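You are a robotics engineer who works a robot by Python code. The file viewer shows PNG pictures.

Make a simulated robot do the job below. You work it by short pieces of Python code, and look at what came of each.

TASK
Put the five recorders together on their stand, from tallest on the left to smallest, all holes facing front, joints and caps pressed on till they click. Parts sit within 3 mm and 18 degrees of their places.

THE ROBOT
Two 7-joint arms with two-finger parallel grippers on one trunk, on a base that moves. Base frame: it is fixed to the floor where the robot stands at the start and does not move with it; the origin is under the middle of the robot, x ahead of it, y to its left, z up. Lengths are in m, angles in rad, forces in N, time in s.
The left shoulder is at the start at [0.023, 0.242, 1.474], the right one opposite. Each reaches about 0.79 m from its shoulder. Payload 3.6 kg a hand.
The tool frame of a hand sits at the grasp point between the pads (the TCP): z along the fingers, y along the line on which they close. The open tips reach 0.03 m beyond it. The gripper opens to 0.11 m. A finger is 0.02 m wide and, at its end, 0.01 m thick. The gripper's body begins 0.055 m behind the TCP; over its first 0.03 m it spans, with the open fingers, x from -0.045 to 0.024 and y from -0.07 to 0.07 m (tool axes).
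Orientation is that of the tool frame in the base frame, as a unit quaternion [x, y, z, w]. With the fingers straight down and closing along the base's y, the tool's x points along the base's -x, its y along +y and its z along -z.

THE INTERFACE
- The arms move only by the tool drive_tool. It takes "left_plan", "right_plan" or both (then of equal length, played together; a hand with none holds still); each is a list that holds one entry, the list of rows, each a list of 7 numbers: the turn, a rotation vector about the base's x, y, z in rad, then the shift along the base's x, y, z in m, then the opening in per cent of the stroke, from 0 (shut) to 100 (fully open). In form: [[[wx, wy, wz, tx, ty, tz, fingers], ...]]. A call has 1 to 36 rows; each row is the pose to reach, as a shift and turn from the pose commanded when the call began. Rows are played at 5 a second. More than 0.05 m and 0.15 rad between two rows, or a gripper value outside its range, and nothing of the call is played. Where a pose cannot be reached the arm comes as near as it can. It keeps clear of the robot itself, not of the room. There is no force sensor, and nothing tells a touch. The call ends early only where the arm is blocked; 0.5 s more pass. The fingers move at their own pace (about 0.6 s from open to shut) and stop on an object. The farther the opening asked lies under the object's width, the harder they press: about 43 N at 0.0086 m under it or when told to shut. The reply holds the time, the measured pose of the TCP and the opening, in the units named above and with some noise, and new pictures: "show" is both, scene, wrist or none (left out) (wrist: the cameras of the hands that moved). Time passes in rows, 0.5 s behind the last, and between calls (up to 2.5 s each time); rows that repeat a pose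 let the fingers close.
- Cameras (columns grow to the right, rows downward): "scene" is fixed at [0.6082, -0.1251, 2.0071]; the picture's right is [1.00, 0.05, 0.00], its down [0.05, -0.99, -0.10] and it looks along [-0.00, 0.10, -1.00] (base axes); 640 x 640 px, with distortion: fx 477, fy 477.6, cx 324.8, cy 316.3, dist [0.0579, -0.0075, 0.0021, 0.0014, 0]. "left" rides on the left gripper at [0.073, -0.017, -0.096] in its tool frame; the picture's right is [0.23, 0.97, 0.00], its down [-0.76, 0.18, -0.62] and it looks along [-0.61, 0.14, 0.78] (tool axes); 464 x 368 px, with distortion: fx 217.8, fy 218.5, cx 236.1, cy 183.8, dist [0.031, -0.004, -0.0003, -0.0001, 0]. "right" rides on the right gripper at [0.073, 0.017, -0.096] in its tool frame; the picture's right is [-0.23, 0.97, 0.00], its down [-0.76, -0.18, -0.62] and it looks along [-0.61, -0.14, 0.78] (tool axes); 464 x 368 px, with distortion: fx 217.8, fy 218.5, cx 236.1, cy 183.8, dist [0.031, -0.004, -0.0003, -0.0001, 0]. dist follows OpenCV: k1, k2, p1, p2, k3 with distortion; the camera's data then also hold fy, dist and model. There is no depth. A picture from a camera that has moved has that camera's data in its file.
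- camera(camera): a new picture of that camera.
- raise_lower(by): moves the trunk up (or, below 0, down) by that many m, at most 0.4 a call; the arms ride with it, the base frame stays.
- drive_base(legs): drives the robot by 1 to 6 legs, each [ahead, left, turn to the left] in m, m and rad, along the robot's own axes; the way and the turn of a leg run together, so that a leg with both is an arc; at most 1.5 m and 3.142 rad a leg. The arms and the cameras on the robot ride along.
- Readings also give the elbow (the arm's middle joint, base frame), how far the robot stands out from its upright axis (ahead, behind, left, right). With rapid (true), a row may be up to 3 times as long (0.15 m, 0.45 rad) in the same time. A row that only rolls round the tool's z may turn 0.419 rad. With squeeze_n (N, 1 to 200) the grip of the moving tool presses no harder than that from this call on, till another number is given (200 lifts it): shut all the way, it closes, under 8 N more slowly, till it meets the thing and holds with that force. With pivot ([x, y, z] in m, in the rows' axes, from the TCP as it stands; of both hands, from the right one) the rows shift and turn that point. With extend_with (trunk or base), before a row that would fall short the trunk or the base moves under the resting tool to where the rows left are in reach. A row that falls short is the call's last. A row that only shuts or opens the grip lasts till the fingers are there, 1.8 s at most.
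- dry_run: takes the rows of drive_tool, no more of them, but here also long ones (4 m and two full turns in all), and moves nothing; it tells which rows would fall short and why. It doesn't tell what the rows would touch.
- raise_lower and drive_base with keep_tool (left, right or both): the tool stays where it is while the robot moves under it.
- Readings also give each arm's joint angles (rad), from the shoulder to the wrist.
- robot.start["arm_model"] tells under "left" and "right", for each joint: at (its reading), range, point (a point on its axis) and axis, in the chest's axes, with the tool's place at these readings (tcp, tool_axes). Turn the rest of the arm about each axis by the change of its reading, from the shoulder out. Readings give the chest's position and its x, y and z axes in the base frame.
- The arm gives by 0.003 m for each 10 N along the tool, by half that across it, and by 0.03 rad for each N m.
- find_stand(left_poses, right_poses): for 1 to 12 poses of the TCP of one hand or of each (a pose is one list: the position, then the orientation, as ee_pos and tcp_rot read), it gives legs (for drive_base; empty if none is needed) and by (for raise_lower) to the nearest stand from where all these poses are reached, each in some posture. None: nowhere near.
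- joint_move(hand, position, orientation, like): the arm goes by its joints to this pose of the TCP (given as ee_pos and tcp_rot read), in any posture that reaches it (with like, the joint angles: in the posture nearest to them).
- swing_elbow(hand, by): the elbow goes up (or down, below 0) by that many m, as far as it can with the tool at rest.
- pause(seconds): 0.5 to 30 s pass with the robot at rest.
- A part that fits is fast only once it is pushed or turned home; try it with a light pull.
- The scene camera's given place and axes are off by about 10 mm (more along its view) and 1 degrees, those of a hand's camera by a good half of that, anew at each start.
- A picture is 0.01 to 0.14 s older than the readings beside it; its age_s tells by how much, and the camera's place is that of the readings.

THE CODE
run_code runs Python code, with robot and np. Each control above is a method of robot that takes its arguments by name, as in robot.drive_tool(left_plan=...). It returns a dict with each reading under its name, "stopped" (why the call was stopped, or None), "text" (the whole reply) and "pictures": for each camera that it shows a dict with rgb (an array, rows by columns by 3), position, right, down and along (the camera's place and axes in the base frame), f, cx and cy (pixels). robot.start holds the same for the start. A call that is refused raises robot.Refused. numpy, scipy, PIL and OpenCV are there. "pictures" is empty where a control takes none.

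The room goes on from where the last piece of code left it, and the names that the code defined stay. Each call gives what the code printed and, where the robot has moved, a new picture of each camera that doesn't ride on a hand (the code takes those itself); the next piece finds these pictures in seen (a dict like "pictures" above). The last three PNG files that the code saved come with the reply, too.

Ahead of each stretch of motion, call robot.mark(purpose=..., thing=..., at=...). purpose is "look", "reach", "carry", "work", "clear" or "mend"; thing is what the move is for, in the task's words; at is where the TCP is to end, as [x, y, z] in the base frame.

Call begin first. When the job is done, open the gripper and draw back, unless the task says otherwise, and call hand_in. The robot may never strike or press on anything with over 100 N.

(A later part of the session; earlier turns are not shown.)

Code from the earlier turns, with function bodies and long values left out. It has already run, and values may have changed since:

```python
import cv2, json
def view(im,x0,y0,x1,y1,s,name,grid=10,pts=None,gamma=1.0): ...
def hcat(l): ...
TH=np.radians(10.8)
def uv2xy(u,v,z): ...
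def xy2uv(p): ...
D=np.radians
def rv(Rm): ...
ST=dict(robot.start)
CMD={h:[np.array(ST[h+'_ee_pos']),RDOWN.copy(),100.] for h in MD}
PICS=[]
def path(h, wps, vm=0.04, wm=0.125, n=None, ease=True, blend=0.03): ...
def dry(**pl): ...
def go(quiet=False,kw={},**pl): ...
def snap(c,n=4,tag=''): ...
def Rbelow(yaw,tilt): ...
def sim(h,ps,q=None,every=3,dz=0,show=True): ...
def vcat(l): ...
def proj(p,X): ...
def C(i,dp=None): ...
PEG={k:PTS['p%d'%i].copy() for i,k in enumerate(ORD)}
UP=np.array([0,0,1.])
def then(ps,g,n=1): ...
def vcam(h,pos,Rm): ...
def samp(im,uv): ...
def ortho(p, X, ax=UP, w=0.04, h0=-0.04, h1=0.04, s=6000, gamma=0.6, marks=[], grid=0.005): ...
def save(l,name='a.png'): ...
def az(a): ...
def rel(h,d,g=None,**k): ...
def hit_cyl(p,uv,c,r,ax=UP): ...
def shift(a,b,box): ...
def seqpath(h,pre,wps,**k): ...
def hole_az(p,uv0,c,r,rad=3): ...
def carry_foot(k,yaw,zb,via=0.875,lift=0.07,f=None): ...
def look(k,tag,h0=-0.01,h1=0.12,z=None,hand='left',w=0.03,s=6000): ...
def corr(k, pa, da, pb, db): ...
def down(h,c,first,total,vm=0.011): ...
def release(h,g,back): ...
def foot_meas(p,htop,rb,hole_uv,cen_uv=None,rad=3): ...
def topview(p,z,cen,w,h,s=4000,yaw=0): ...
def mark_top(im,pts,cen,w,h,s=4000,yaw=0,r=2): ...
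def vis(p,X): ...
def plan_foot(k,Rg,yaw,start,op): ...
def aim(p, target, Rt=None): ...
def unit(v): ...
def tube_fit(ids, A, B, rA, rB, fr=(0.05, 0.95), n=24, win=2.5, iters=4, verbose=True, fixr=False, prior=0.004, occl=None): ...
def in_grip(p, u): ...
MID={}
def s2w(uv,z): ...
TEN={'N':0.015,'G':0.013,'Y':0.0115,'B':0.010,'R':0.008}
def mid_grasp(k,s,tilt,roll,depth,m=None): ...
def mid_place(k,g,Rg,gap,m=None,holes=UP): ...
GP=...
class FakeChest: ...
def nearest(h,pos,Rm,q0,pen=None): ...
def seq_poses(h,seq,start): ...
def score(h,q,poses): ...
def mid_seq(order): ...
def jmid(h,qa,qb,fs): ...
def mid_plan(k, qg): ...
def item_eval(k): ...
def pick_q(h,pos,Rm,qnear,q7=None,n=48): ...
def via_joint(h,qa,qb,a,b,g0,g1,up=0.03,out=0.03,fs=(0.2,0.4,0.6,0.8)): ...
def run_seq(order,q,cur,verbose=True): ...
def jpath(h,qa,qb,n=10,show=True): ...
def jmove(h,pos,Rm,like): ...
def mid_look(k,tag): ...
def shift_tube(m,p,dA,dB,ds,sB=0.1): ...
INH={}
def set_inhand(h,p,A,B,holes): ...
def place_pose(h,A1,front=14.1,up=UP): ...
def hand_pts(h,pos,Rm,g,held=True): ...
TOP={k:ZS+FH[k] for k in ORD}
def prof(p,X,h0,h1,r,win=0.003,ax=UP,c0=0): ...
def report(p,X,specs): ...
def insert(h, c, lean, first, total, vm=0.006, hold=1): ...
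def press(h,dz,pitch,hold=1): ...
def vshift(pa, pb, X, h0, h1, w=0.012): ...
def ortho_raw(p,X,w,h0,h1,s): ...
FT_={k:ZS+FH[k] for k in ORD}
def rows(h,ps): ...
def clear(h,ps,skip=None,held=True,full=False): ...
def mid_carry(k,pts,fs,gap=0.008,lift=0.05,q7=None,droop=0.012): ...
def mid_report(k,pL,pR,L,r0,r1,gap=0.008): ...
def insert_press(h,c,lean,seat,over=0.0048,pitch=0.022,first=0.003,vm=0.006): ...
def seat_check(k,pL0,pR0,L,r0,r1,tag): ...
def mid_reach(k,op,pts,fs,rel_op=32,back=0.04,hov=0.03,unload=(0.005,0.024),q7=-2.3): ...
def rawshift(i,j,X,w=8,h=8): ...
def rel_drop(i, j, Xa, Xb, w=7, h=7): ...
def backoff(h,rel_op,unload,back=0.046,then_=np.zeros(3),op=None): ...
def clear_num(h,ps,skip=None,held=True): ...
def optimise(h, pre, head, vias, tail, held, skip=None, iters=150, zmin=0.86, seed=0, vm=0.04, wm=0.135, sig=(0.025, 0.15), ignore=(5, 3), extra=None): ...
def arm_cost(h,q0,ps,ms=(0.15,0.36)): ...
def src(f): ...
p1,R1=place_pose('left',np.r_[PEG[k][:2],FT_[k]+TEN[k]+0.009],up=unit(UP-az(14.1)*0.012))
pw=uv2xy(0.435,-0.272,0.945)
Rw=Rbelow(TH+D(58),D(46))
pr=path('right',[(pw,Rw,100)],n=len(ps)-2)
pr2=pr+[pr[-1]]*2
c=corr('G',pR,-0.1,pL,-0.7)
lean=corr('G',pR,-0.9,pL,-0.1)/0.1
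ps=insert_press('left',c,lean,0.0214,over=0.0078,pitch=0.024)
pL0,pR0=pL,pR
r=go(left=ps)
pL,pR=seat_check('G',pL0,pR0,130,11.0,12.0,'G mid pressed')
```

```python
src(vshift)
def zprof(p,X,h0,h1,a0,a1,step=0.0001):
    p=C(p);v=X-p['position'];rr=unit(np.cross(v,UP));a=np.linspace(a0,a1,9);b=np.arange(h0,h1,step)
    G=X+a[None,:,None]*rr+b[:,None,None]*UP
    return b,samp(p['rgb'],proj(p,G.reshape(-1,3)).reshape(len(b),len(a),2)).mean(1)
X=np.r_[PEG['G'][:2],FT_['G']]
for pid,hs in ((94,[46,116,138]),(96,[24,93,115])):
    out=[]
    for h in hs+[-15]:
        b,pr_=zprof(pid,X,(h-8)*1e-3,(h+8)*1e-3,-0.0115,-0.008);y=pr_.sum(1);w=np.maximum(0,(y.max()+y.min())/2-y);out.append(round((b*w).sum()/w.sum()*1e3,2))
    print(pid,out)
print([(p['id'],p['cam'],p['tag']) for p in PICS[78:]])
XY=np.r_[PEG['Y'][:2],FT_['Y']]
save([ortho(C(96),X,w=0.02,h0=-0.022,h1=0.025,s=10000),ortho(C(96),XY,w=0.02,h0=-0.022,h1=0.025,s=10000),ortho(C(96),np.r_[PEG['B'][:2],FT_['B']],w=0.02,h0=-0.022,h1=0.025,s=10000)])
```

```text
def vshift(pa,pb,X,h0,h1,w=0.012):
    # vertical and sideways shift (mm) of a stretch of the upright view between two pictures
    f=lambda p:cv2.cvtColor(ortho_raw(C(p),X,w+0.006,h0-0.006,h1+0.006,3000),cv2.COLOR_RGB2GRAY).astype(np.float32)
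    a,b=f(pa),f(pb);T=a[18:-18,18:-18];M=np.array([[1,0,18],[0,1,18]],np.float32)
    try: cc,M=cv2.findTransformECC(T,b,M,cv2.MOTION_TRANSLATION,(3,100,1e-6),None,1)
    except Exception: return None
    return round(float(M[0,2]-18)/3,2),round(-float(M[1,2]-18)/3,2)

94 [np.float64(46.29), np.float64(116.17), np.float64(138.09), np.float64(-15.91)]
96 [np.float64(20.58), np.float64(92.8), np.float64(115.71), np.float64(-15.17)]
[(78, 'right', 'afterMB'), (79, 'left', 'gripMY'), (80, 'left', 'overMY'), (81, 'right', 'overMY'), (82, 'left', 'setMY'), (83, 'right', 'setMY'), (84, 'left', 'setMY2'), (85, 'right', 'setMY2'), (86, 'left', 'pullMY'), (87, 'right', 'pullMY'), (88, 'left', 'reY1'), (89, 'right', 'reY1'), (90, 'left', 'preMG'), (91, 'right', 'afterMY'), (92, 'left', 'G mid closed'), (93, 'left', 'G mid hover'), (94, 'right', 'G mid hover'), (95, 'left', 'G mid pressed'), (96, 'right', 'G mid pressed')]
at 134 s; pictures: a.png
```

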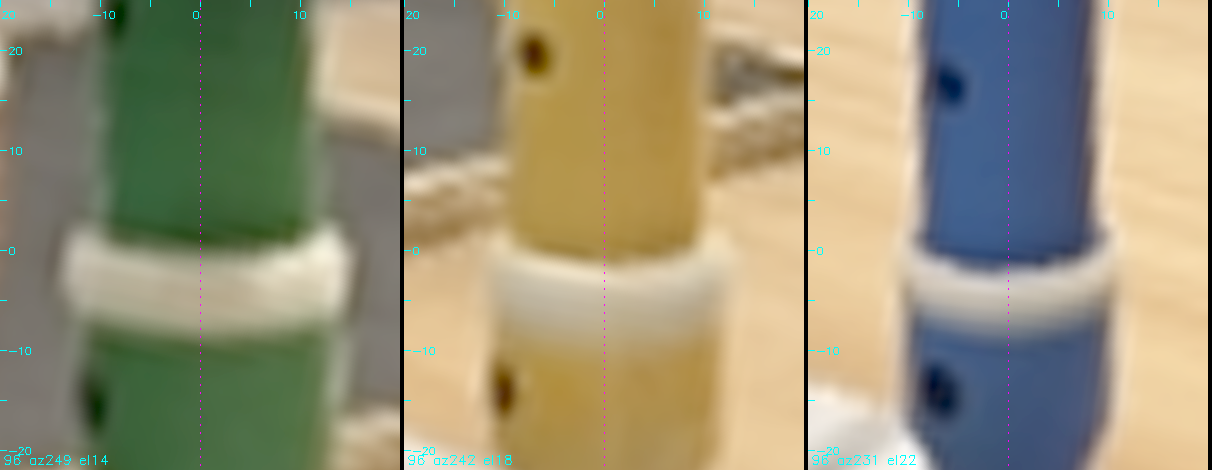

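```python
print([(p['id'],p['cam'],p['tag']) for p in PICS[55:79]])
ims=[]
for p in PICS[55:]:
    if p['cam']=='left' and any(t in p['tag'] for t in ('set','press','click','reY')):
        im=view(p['rgb'],190,195,245,250,5,None,gamma=0.7);cv2.putText(im,'%d %s'%(p['id'],p['tag']),(5,265),0,0.5,(255,0,255),1);ims.append(im)
print(len(ims))
while len(ims)%5: ims.append(ims[0]*0)
save(vcat([hcat(ims[i:i+5]) for i in range(0,len(ims),5)]))
```

```text
[(55, 'right', 'setB'), (56, 'left', 'preMR'), (57, 'left', 'gripMR'), (58, 'left', 'overMR'), (59, 'right', 'overMR'), (60, 'left', 'setMR'), (61, 'right', 'setMR'), (62, 'left', 'setMR2'), (63, 'right', 'setMR2'), (64, 'left', 'pullMR'), (65, 'right', 'pullMR'), (66, 'right', 'afterMR'), (67, 'left', 'afterMR'), (68, 'left', 'preMB'), (69, 'left', 'gripMB'), (70, 'left', 'overMB'), (71, 'right', 'overMB'), (72, 'left', 'setMB'), (73, 'right', 'setMB'), (74, 'left', 'setMB2'), (75, 'right', 'setMB2'), (76, 'left', 'preMY'), (77, 'scene', ''), (78, 'right', 'afterMB')]
8
at 134 s; pictures: a.png
```

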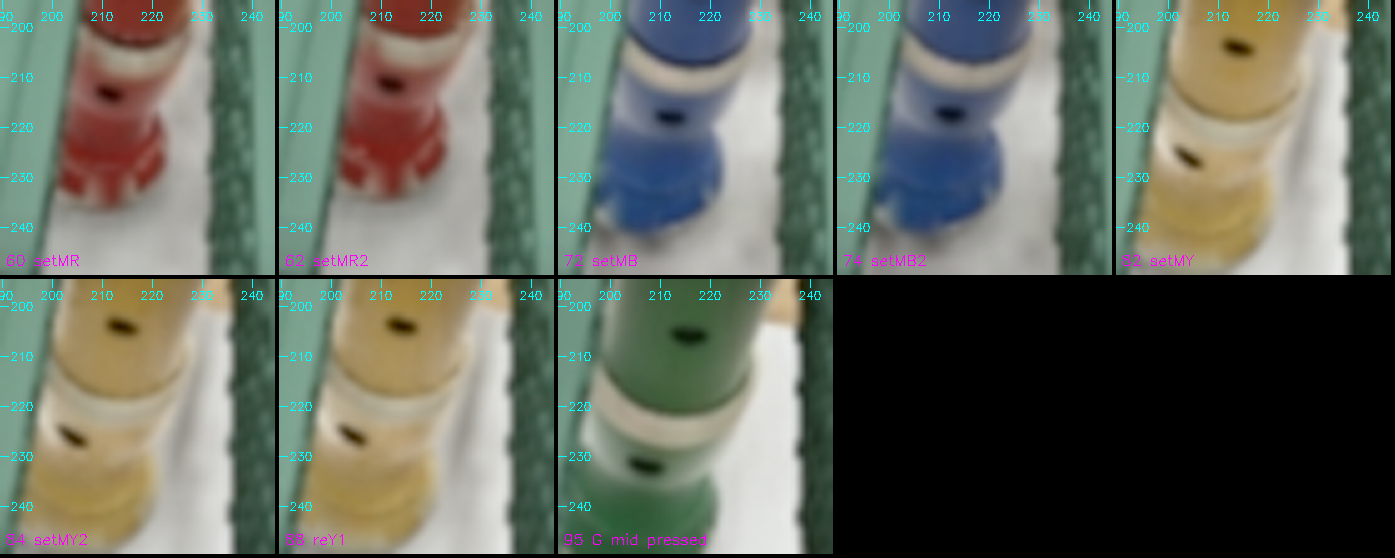

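```python
INH_last=INH['left'];TOP['G']=FT_['G']+0.175+0.018
GP['N']=(0.048,D(15),0,0.017)
gN,RgN=mid_grasp('N',*GP['N'])
INH['left']=INH_last;u=press('left',-0.005,-0.024,hold=0)[0];INH['left']=None
p0,R0=u[0],u[1];pre=[u,[p0,R0,32],[p0,R0,32]]
a=p0-R0[:,2]*0.05+UP*0.005
qn=np.array(ST['left_joint angles']);qb=pick_q('left',gN+UP*0.035,RgN,qn,None);print(qb,xy2uv(gN),xy2uv(a))
Rs=jmid('left',qn,qb,[0.3,0.7])
vias=[[uv2xy(0.455,0.02,0.97),Rs[0],36],[uv2xy(0.48,0.17,0.94),Rs[1],38]]
ps=optimise('left',pre,[(a,R0,32)],vias,[(gN+UP*0.06,RgN,38),(gN+UP*0.035,RgN,38)],False,iters=150,zmin=0.82)
clear('left',ps,held=False);Q=sim('left',ps,every=5);dry(left=ps)
```

```text
[ 0.2359  1.3734 -0.9499  1.6698  1.7658 -1.2422 -2.1707] [0.5096 0.2565 0.8241] [ 0.4786 -0.0646  0.9325]
cost 5.59 -> 0.69
   m0.15 body 0.281 v 0.17..0.29 mg 0.31 err 0.000 q [-0.17  0.5   0.39  1.67  1.49 -2.42 -2.11]
   m0.36 body 0.281 v 0.17..0.29 mg 0.31 err 0.000 q [-0.17  0.5   0.39  1.67  1.49 -2.42 -2.11]
  vias [[0.472, -0.058, 0.929], [0.467, 0.079, 0.895]]
rows 20 low z [0.885, 0.885, 0.885, 0.891, 0.902, 0.908, 0.906, 0.901, 0.896, 0.887, 0.877, 0.868, 0.859, 0.855, 0.855, 0.855, 0.854, 0.853, 0.84, 0.828] 
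  recorders mm [6, 14, 14, 12, 25, 28, 27, 27, 27, 29, 34, 31, 48, 65, 82, 103, 132, 165, 181, 178] 
  wall 0.131@19 other hand 0.081@7 umax 0.64
 0 [ 0.11  0.43 -1.03  1.79 -0.49 -1.8  -0.9 ] elb [0.31 0.21 1.03] wr [ 0.34 -0.07  0.96] err 0.000
 5 [-0.01  0.37 -1.    1.95 -0.42 -1.94 -1.01] elb [0.27 0.21 1.02] wr [ 0.3  -0.08  1.  ] err 0.000
10 [-0.16  0.26 -0.56  2.16  0.2  -2.19 -1.42] elb [0.22 0.2  1.02] wr [ 0.37 -0.05  1.06] err 0.000
15 [-0.27  0.4   0.17  2.1   1.15 -2.35 -1.83] elb [0.23 0.26 1.04] wr [0.49 0.14 1.08] err 0.000
19 [-0.18  0.51  0.38  1.67  1.5  -2.39 -2.1 ] elb [0.27 0.29 1.05] wr [0.56 0.25 1.04] err 0.000
left elbow v 0.17..0.29  zmin 1.01  max dq 0.22
dry: every row is in reach
at 134 s; pictures: scene
```

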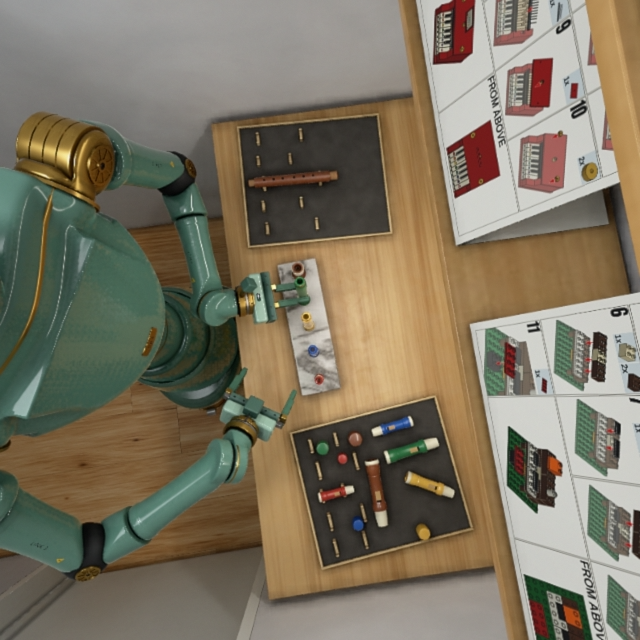

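```python
robot.mark(purpose='clear',thing='green middle joint',at=a.tolist())
r=go(left=ps[:2])
robot.mark(purpose='reach',thing='brown middle joint',at=gN.tolist())
r=go(left=ps[3:])
pL=mid_look('N','preMN');pR=snap('right',6,'afterMG')
X=np.r_[PEG['G'][:2],FT_['G']]
report(pR,X,[('bulb',-17,-11,12.3),('low',4,11,10.5),('mid',70,85,11.2),('top',125,145,11.7)])
save([ortho(C(pR),X,w=0.025,h0=-0.07,h1=0.16,s=3500),view(pR['rgb'],0,0,464,368,2,None,gamma=0.7)],'b.png')
```

```text
left pos [0.5293 0.0376 0.9149] err mm [ 0.1 -0.1  0.2] rot err [ 0.001 -0.005  0.   ] w 0.0353 
   q [0.105, 0.431, -1.033, 1.796, -0.497, -1.803, -0.901] elbow uv [0.308 0.209 1.026]
t 134.8 base [0.1108, -0.0574, -0.244] chest [0.131, -0.065, 1.3193]
left pos [0.4508 0.3478 0.8589] err mm [-1.7  0.3 -0.2] rot err [-0.004 -0.001 -0.   ] w 0.0413 
   q [-0.197, 0.529, 0.368, 1.684, 1.513, -2.377, -2.096] elbow uv [0.267 0.291 1.058]
t 138.8 base [0.1108, -0.0574, -0.244] chest [0.1311, -0.0642, 1.3207]
pic 97 [-1.8932  0.0463 -0.4829]
pic 98 bulb:[0.73, 12.13] low:[1.05, 9.73] mid:[0.9, 11.26] top:[0.69, 11.45]
at 139 s; pictures: scene, a.png, b.png
```

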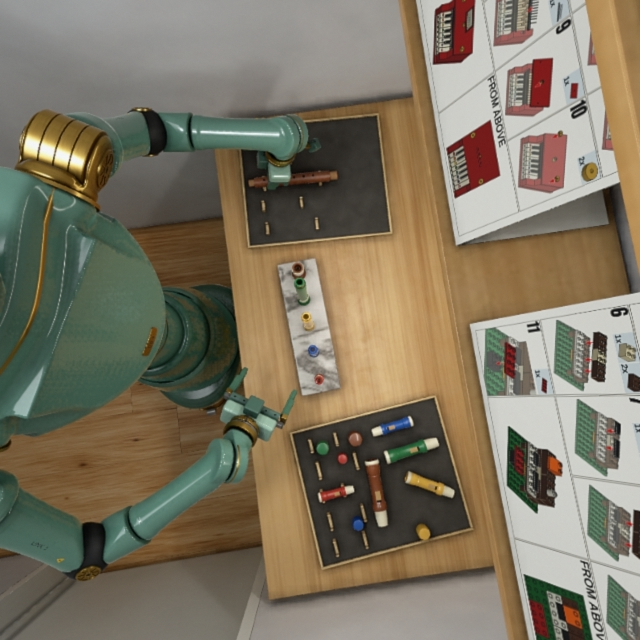

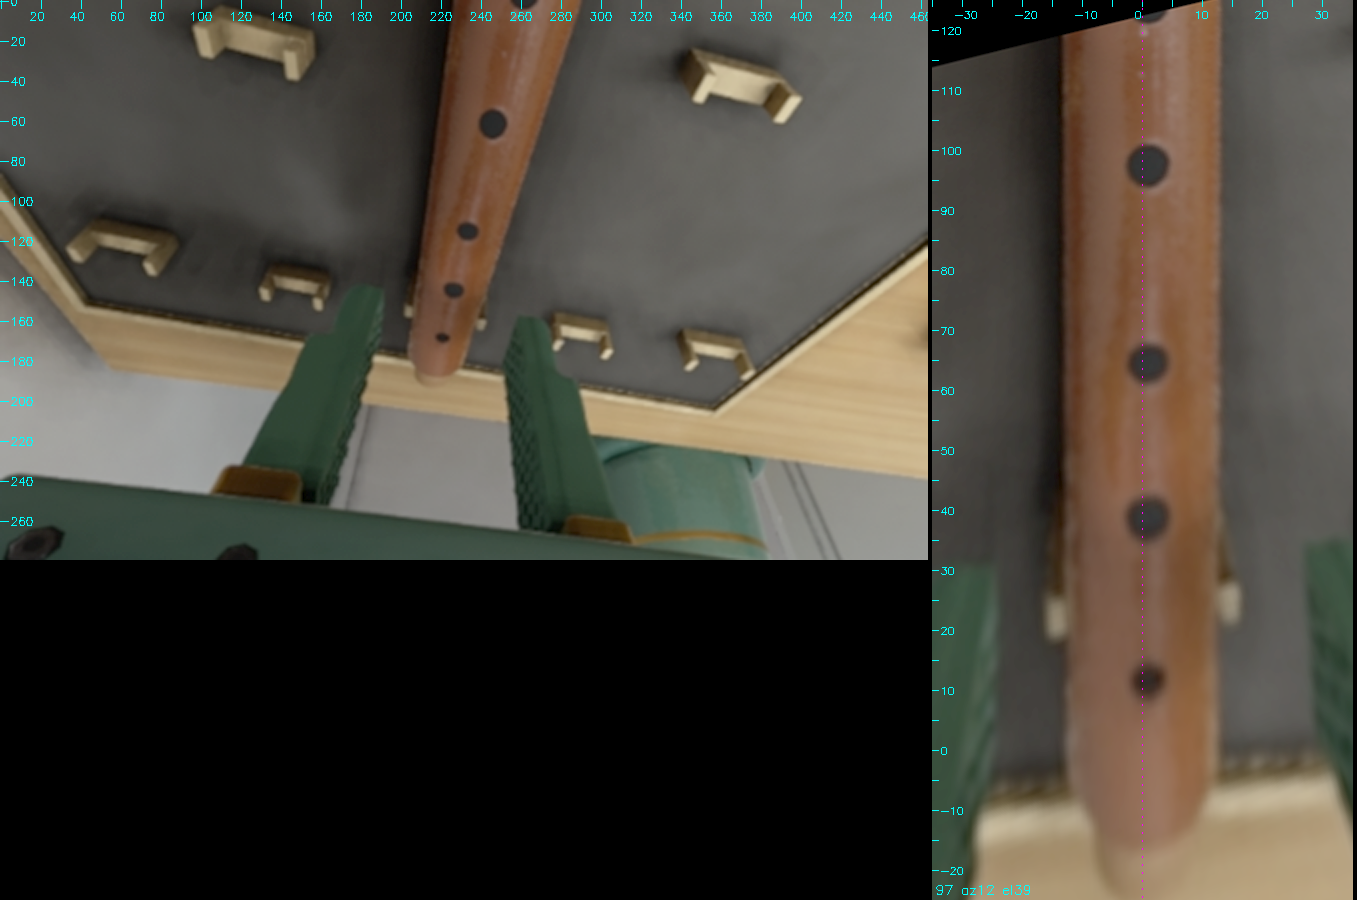

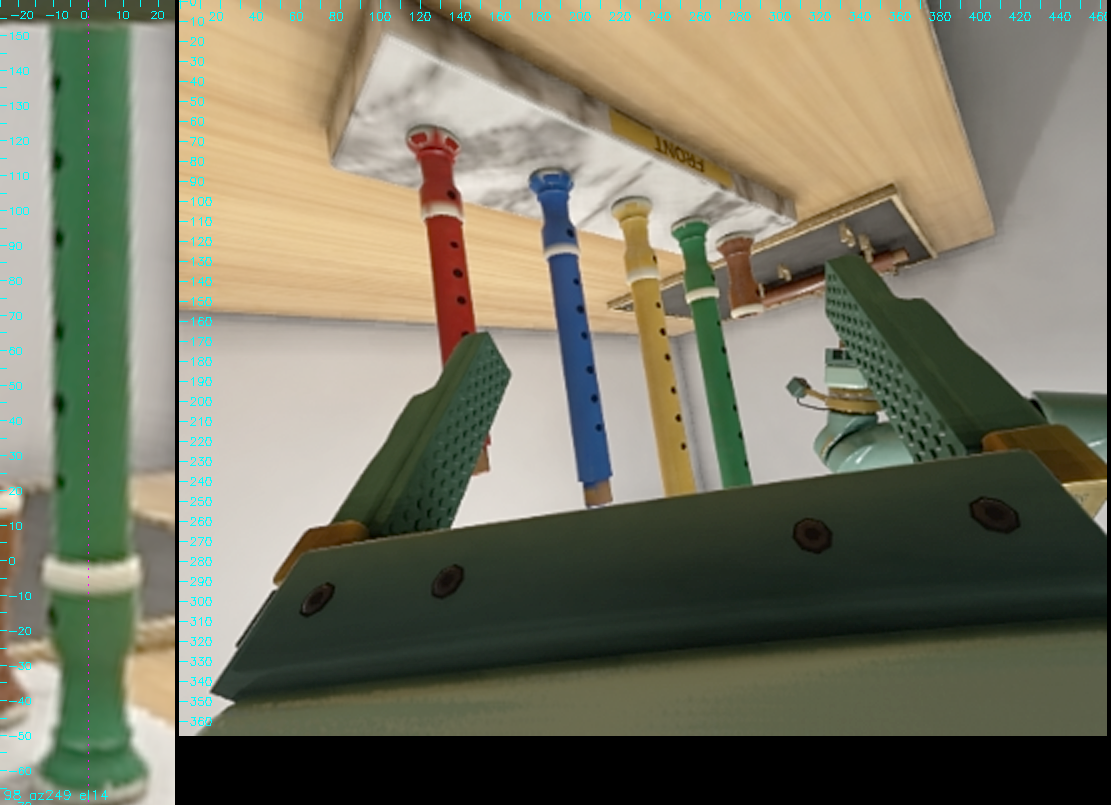

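```python
shift_tube(MID['N'],97,0.0,-0.2,-3)
GP['N']=(0.049,D(15),0,0.018)
g,Rg=mid_grasp('N',*GP['N']);tp,tR=aim(PICS[97],g,Rg);print(tp-CMD['left'][0],np.degrees(rv(tR@CMD['left'][1].T)))
robot.mark(purpose='reach',thing='brown middle joint',at=tp.tolist())
r=go(left=then(path('left',[(tp,tR,38)],vm=0.02),0,1))
pL=mid_look('N','gripMN')
```

```text
[ 0.0005 -0.0001 -0.0326] [0.157  0.0695 0.1252]
left pos [0.4518 0.3478 0.8256] err mm [-1.2  0.4 -0.9] rot err [0.001 0.001 0.001] w 0.0239 
   q [-0.159, 0.482, 0.349, 1.573, 1.342, -2.239, -2.244] elbow uv [0.271 0.28  1.048]
t 140.4 base [0.1108, -0.0574, -0.244] chest [0.1311, -0.0642, 1.3205]
pic 99 [-0.7253  0.2614 -0.7934]
at 140 s; pictures: scene, a.png
```

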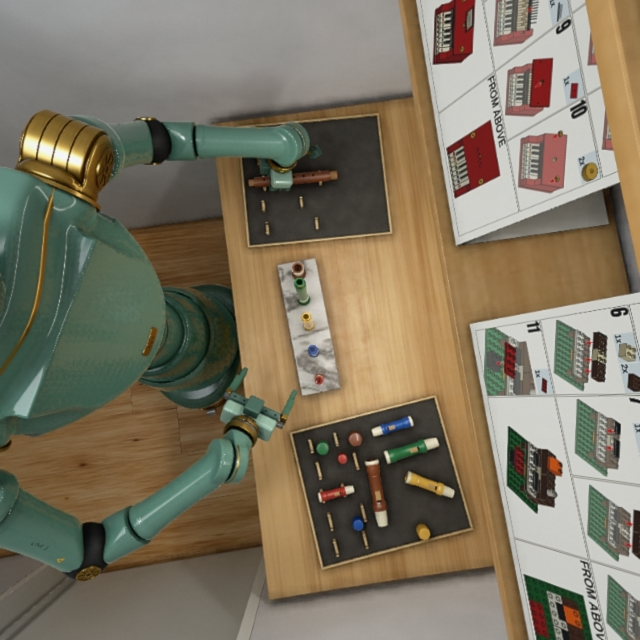

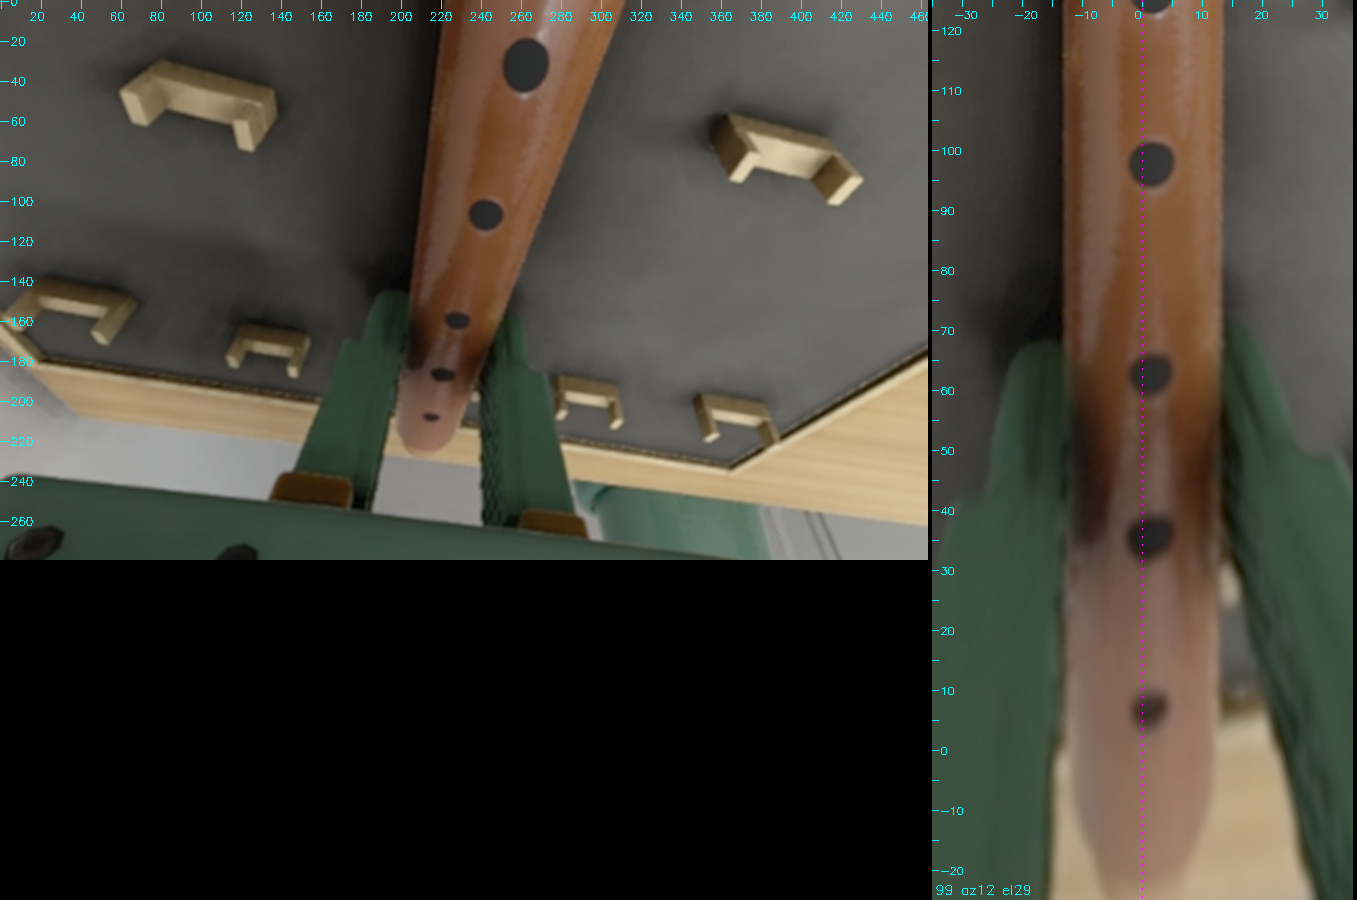

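```python
shift_tube(MID['N'],99,0.1,0.2,0)
set_inhand('left',pL,MID['N']['A'],MID['N']['B'],UP)
k='N'
g,Rg,_=CMD['left'];p1,R1=place_pose('left',np.r_[PEG[k][:2],FT_[k]+TEN[k]+0.008],up=unit(UP-az(14.1)*0.004));qn=np.array(ST['left_joint angles'])
qb=pick_q('left',p1+UP*0.03,R1,qn,None);print(qb,xy2uv(p1))
Rs=jmid('left',qn,qb,[0.33,0.7])
vias=[[uv2xy(0.505,0.21,0.92),Rs[0],0],[uv2xy(0.515,0.08,0.99),Rs[1],0]]
ps=optimise('left',[],[(g+UP*0.05,Rg,0)],vias,[(p1+UP*0.03,R1,0),(p1,R1,0)],True,skip='N',iters=150,zmin=0.84)
for x in ps:x[2]=0
clear('left',ps,skip='N');Q=sim('left',ps,every=4);dry(left=ps)
```

```text
{'A': array([-0.0487,  0.0002,  0.0311]), 'ax': array([ 0.9657, -0.001 , -0.2596]), 'holes': array([-0.2596, -0.0047, -0.9657]), 'L': np.float64(0.19735076788028807)}
[-0.4277  0.1437 -0.3632  2.1719 -0.9164 -1.1024 -1.6013] [0.5226 0.0049 0.9536]
cost 1.64 -> 0.63
   m0.15 body 0.306 v 0.22..0.29 mg 0.22 err 0.000 q [-0.39  0.22 -0.42  2.07 -0.94 -1.16 -1.43]
   m0.36 body 0.306 v 0.22..0.29 mg 0.22 err 0.000 q [-0.39  0.22 -0.42  2.07 -0.94 -1.16 -1.43]
  vias [[0.516, 0.177, 0.889], [0.523, 0.07, 0.936]]
rows 17 low z [0.812, 0.841, 0.844, 0.844, 0.843, 0.843, 0.843, 0.844, 0.846, 0.849, 0.853, 0.861, 0.872, 0.884, 0.896, 0.886, 0.873] 
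  recorders mm [241, 235, 201, 166, 148, 133, 119, 106, 92, 81, 70, 61, 54, 49, 34, 27, 27] 
  wall 0.132@0 other hand 0.159@16 umax 0.67
 0 [-0.17  0.5   0.36  1.63  1.42 -2.32 -2.17] elb [0.27 0.28 1.05] wr [0.56 0.25 1.03] err 0.000
 4 [-0.23  0.38  0.25  2.06  1.18 -2.24 -2.  ] elb [0.24 0.26 1.04] wr [0.51 0.16 1.08] err 0.000
 8 [-0.38  0.35 -0.03  2.28  0.4  -1.72 -2.05] elb [0.19 0.26 1.04] wr [0.42 0.09 1.08] err 0.000
12 [-0.41  0.32 -0.33  2.25 -0.4  -1.37 -1.78] elb [0.17 0.25 1.04] wr [0.36 0.03 1.05] err 0.000
16 [-0.37  0.26 -0.46  2.07 -0.9  -1.22 -1.39] elb [0.17 0.23 1.03] wr [ 0.34 -0.01  1.  ] err 0.000
left elbow v 0.23..0.29  zmin 1.03  max dq 0.22
dry: every row is in reach
at 140 s; pictures: scene
```

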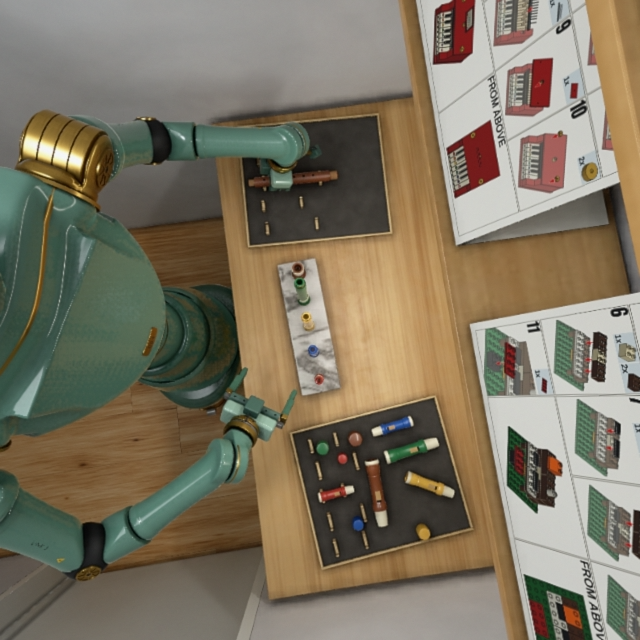

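```python
I=INH['left']
tips=[x[0]+x[1]@(I['A']-I['ax']*0.015) for x in ps]
info=[(round(np.linalg.norm(t[:2]-PEG['N'][:2])*1e3),round((t[2]-FT_['N'])*1e3)) for t in tips];print(info)
ok=all(d>42 or z>14 for d,z in info[:-1]);print(ok)
if ok:
    robot.mark(purpose='carry',thing='brown middle joint',at=p1.tolist())
    r=go(left=ps)
    pL,pR=look('N','overMN',h0=-0.05,h1=0.2,z=FT_['N'],w=0.025,s=3500)
    X=mid_report('N',pL,pR,150,12.0,13.0,gap=0.008)
```

```text
[(272, -50), (266, -21), (234, -18), (201, -18), (184, -19), (169, -20), (154, -20), (139, -19), (124, -17), (108, -15), (93, -11), (74, -3), (52, 8), (30, 20), (9, 32), (0, 21), (0, 8)]
True
left pos [0.513  0.1022 0.954 ] err mm [ 0.5 -0.6  0.4] rot err [-0.001 -0.003  0.002] w 0.0239 
   q [-0.37, 0.255, -0.452, 2.065, -0.906, -1.213, -1.398] elbow uv [0.17  0.225 1.03 ]
t 144.4 base [0.1108, -0.0574, -0.244] chest [0.1309, -0.0644, 1.3206]
pics 100 101 err [0.4458 0.2734 0.217 ]
pic 101 bulb:[0.55, 13.52] tenon:[1.45, 8.02] low:[1.55, 11.82] mid:[1.25, 12.25] top:[1.05, 12.6]
pic 100 low:[-0.92, 12.69] top:[-1.04, 12.7]
at 144 s; pictures: scene, a.png, b.png
```

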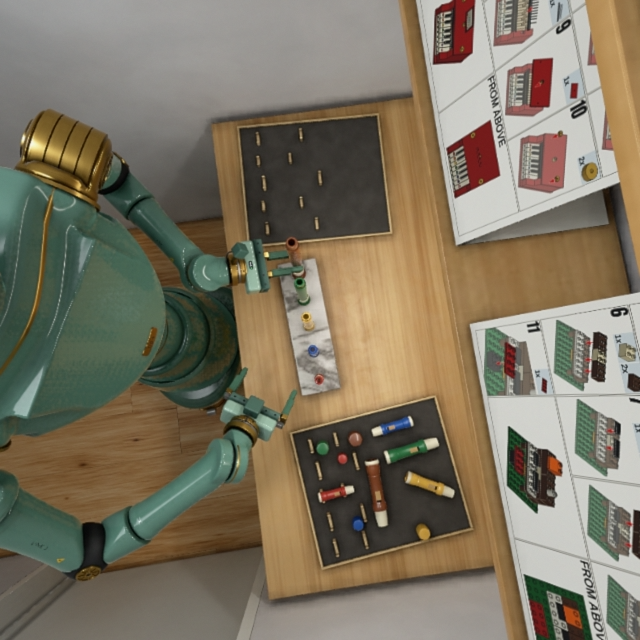

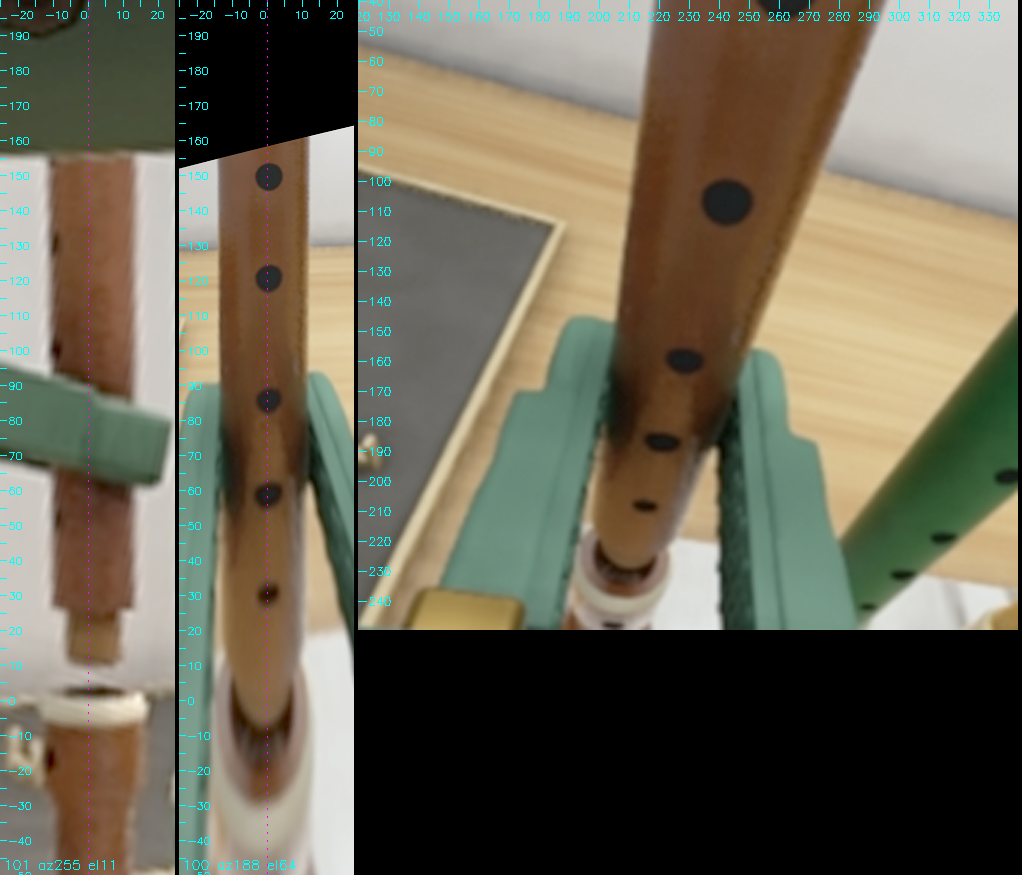

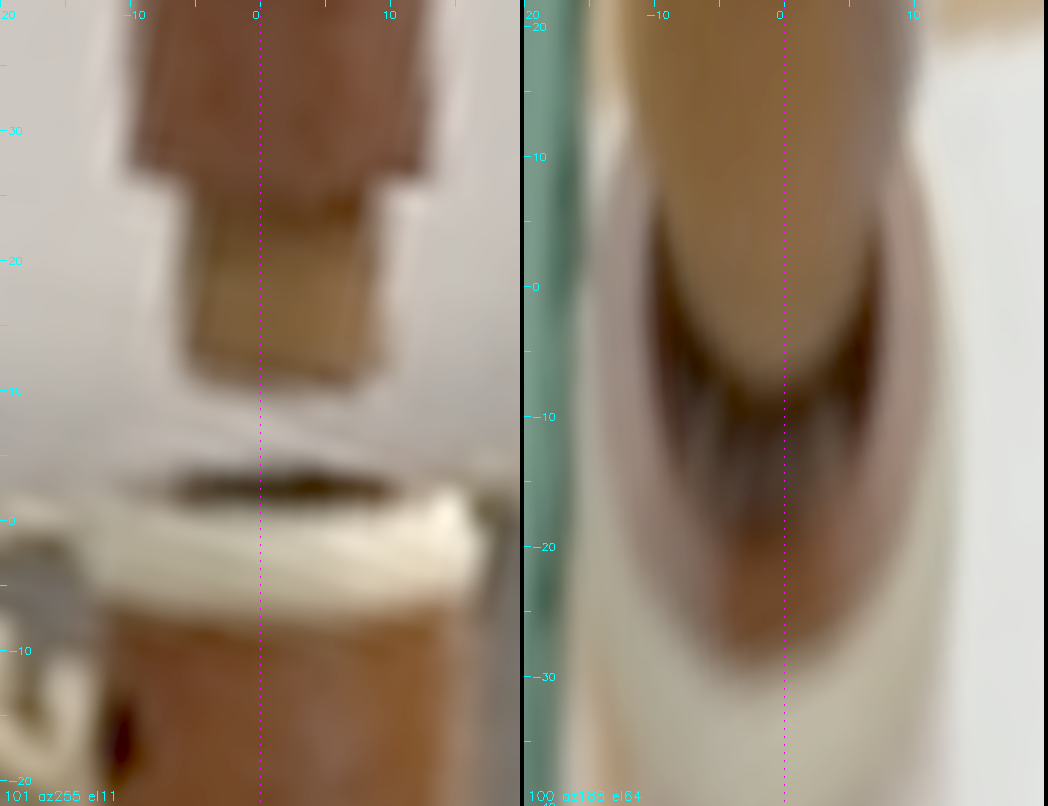

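```python
c=corr('N',pR,0.1,pL,-0.3);lean=corr('N',pR,-0.4,pL,-0.3)/0.1;print(c*1e3,lean)
ps=insert_press('left',c,lean,0.0245,over=0.0080,pitch=0.024)
robot.mark(purpose='work',thing='brown middle joint',at=ps[-1][0].tolist())
pL0,pR0=pL,pR
r=go(left=ps)
pL,pR=seat_check('N',pL0,pR0,140,12.0,13.0,'setMN')
X=np.r_[PEG['N'][:2],FT_['N']]
print([vshift(pR0['id'],pR['id'],X,-0.06,-0.004)])
save(view(pL['rgb'],185,195,245,250,6,None,gamma=0.7),'c.png')
```

```text
[0.1952 0.3302 0.    ] [-0.0034  0.0025  0.    ]
left pos [0.5129 0.1025 0.9302] err mm [ 0.  -0.5  8.6] rot err [ 0.003 -0.027  0.002] w 0.0239 
   q [-0.36, 0.251, -0.456, 1.976, -0.955, -1.185, -1.323] elbow uv [0.173 0.221 1.028]
t 146.5 base [0.1108, -0.0574, -0.244] chest [0.1283, -0.0656, 1.3198]
pics 102 103 err [-0.4156 -0.6134  8.0282]
pic 103 bulb:[-0.02, 13.56] low:[0.79, 11.53] mid:[0.8, 12.2] top:[0.76, 12.45]
in hand (array([-0.0086, -0.0063]), 0.993430431704878)
[(-0.44, 0.13)]
at 147 s; pictures: scene, a.png, b.png, c.png
```

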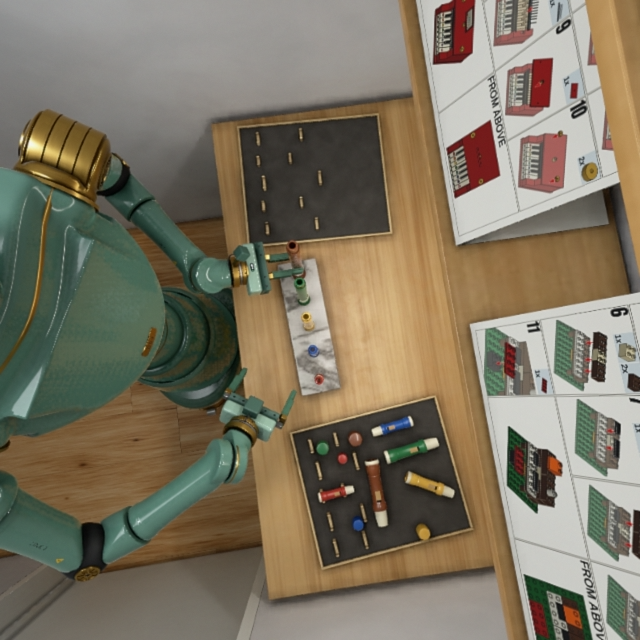

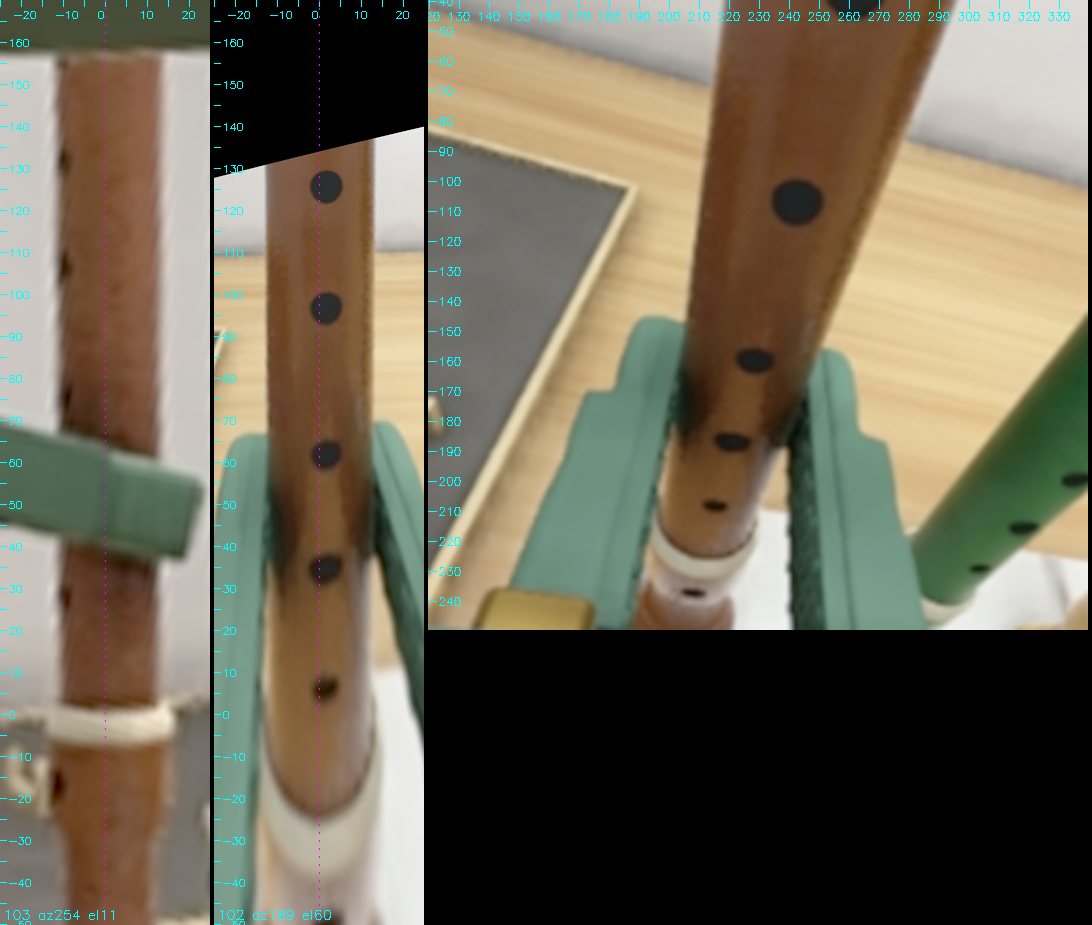

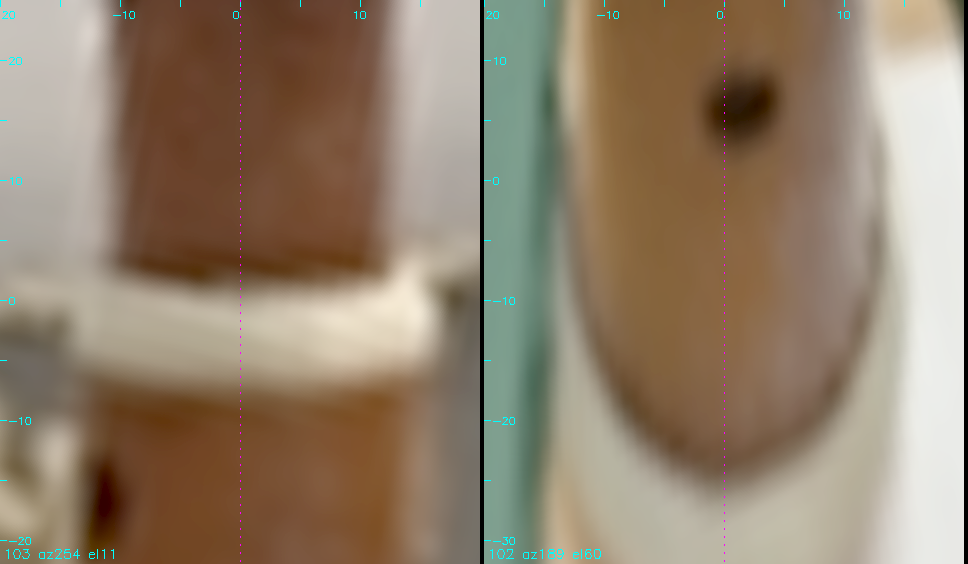

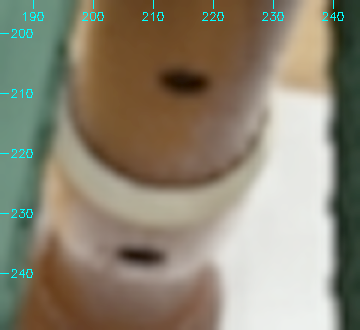

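```python
def edge_z(p,X,h0,h1,a0,a1,ch=None):
    b,pr_=zprof(p,X,h0*1e-3,h1*1e-3,a0*1e-3,a1*1e-3);k_=8
    g_=np.linalg.norm(pr_[2*k_:]-pr_[:-2*k_],axis=1);bb=b[k_:-k_];w=np.maximum(0,g_-0.6*g_.max());return round(float((bb*w).sum()/w.sum()*1e3),2)
for k,i0,i1,rs,rt,zs in (('B',71,73,8.5,6,None),('B',71,75,8.5,6,None),('Y',81,83,9.8,6.8,None),('G',94,96,10.6,7.5,23.5),('N',101,103,11.8,8,26.3)):
    X=np.r_[PEG[k][:2],FT_[k]]
    ims=[ortho(C(i),X,w=0.018,h0=-0.014,h1=0.034,s=7000,gamma=0.8) for i in (i0,i1)]
    globals().setdefault('_ims',[]).append(hcat(ims))
save(vcat([hcat(_ims[:2]),hcat(_ims[2:])]));del _ims
def dark_line(pid,k):
    X=np.r_[PEG[k][:2],FT_[k]];b,pr_=zprof(pid,X,-0.034,-0.006,-0.003,0.003,step=0.0005);y=pr_.mean(1)
    j=np.argmax(np.abs(np.diff(y)));seg=y[j:j+14];return np.round(y[j-4:j+16]).astype(int).tolist()
for pid,k in ((72,'B'),(74,'B'),(82,'Y'),(95,'G'),(102,'N')): print(pid,k,dark_line(pid,k))
```

```text
72 B [143, 138, 129, 115, 99, 80, 62, 48, 40, 38, 41, 46, 51, 53, 55, 55, 55, 55, 55, 55]
74 B [130, 128, 122, 112, 99, 84, 71, 60, 52, 48, 48, 48, 49, 50, 51, 51, 52, 52, 52, 53]
82 Y [144, 140, 135, 127, 117, 107, 98, 90, 85, 84, 86, 89, 93, 97, 100, 102, 104, 105, 105, 106]
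95 G [134, 130, 123, 113, 101, 86, 73, 59, 49, 42, 38, 38, 38, 40, 41, 42, 43, 43, 43, 44]
102 N [137, 131, 122, 111, 98, 85, 72, 60, 52, 46, 44, 44, 46, 49, 52, 54, 55, 57, 58, 58]
at 147 s; pictures: a.png
```

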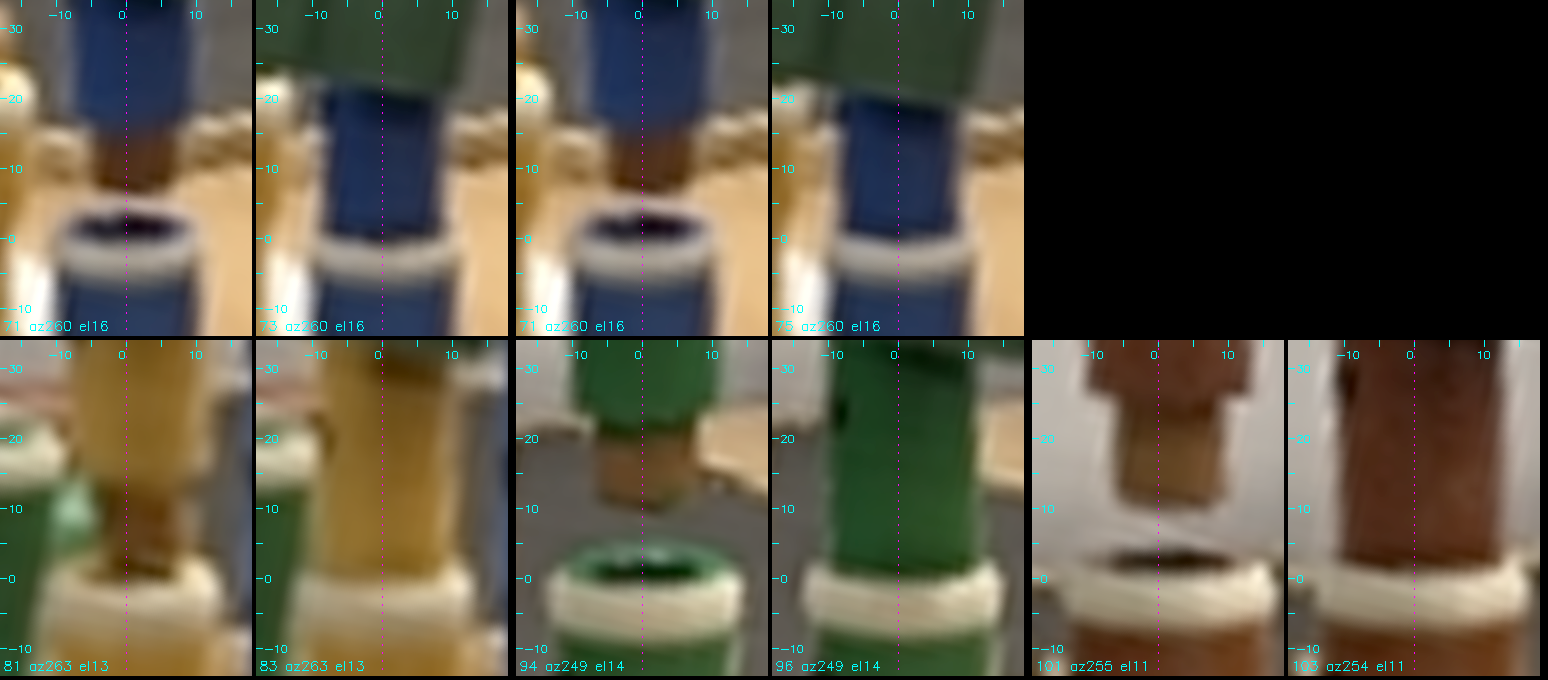

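```python
ps=press('left',0.002,0.005,hold=1)
robot.mark(purpose='work',thing='brown middle joint',at=ps[-1][0].tolist())
pL0,pR0=pL,pR
r=go(left=ps)
pL=snap('left',6,'setMN2');pR=snap('right',6,'setMN2')
X=np.r_[PEG['N'][:2],FT_['N']]
print('tube',vshift(pR0['id'],pR['id'],X,0.025,0.075,w=0.02),'foot',vshift(pR0['id'],pR['id'],X,-0.06,-0.004))
print('in hand',shift(pL0['rgb'],pL['rgb'],(225,45,260,140)),'foot hole',shift(pL0['rgb'],pL['rgb'],(199,231,217,243)))
print(dark_line(pL['id'],'N'))
save([view(p['rgb'],185,195,245,250,8,None,gamma=0.7) for p in (pL0,pL)],'c.png')
```

```text
left pos [0.5125 0.1021 0.9301] err mm [-0.4 -0.9 10.5] rot err [ 0.007 -0.033  0.002] w 0.0239 
   q [-0.356, 0.25, -0.457, 1.97, -0.963, -1.187, -1.319] elbow uv [0.173 0.221 1.028]
t 147.0 base [0.1108, -0.0574, -0.244] chest [0.1283, -0.0659, 1.3208]
tube (-0.47, 0.27) foot (-0.39, 0.28)
in hand (array([-0.0125, -0.0173]), 0.9963395150452274) foot hole (array([-0.0145, -0.0009]), 0.9911352963765085)
[129, 123, 114, 104, 92, 79, 67, 57, 48, 43, 41, 41, 42, 45, 48, 50, 52, 53, 54, 54]
at 147 s; pictures: scene, c.png
```

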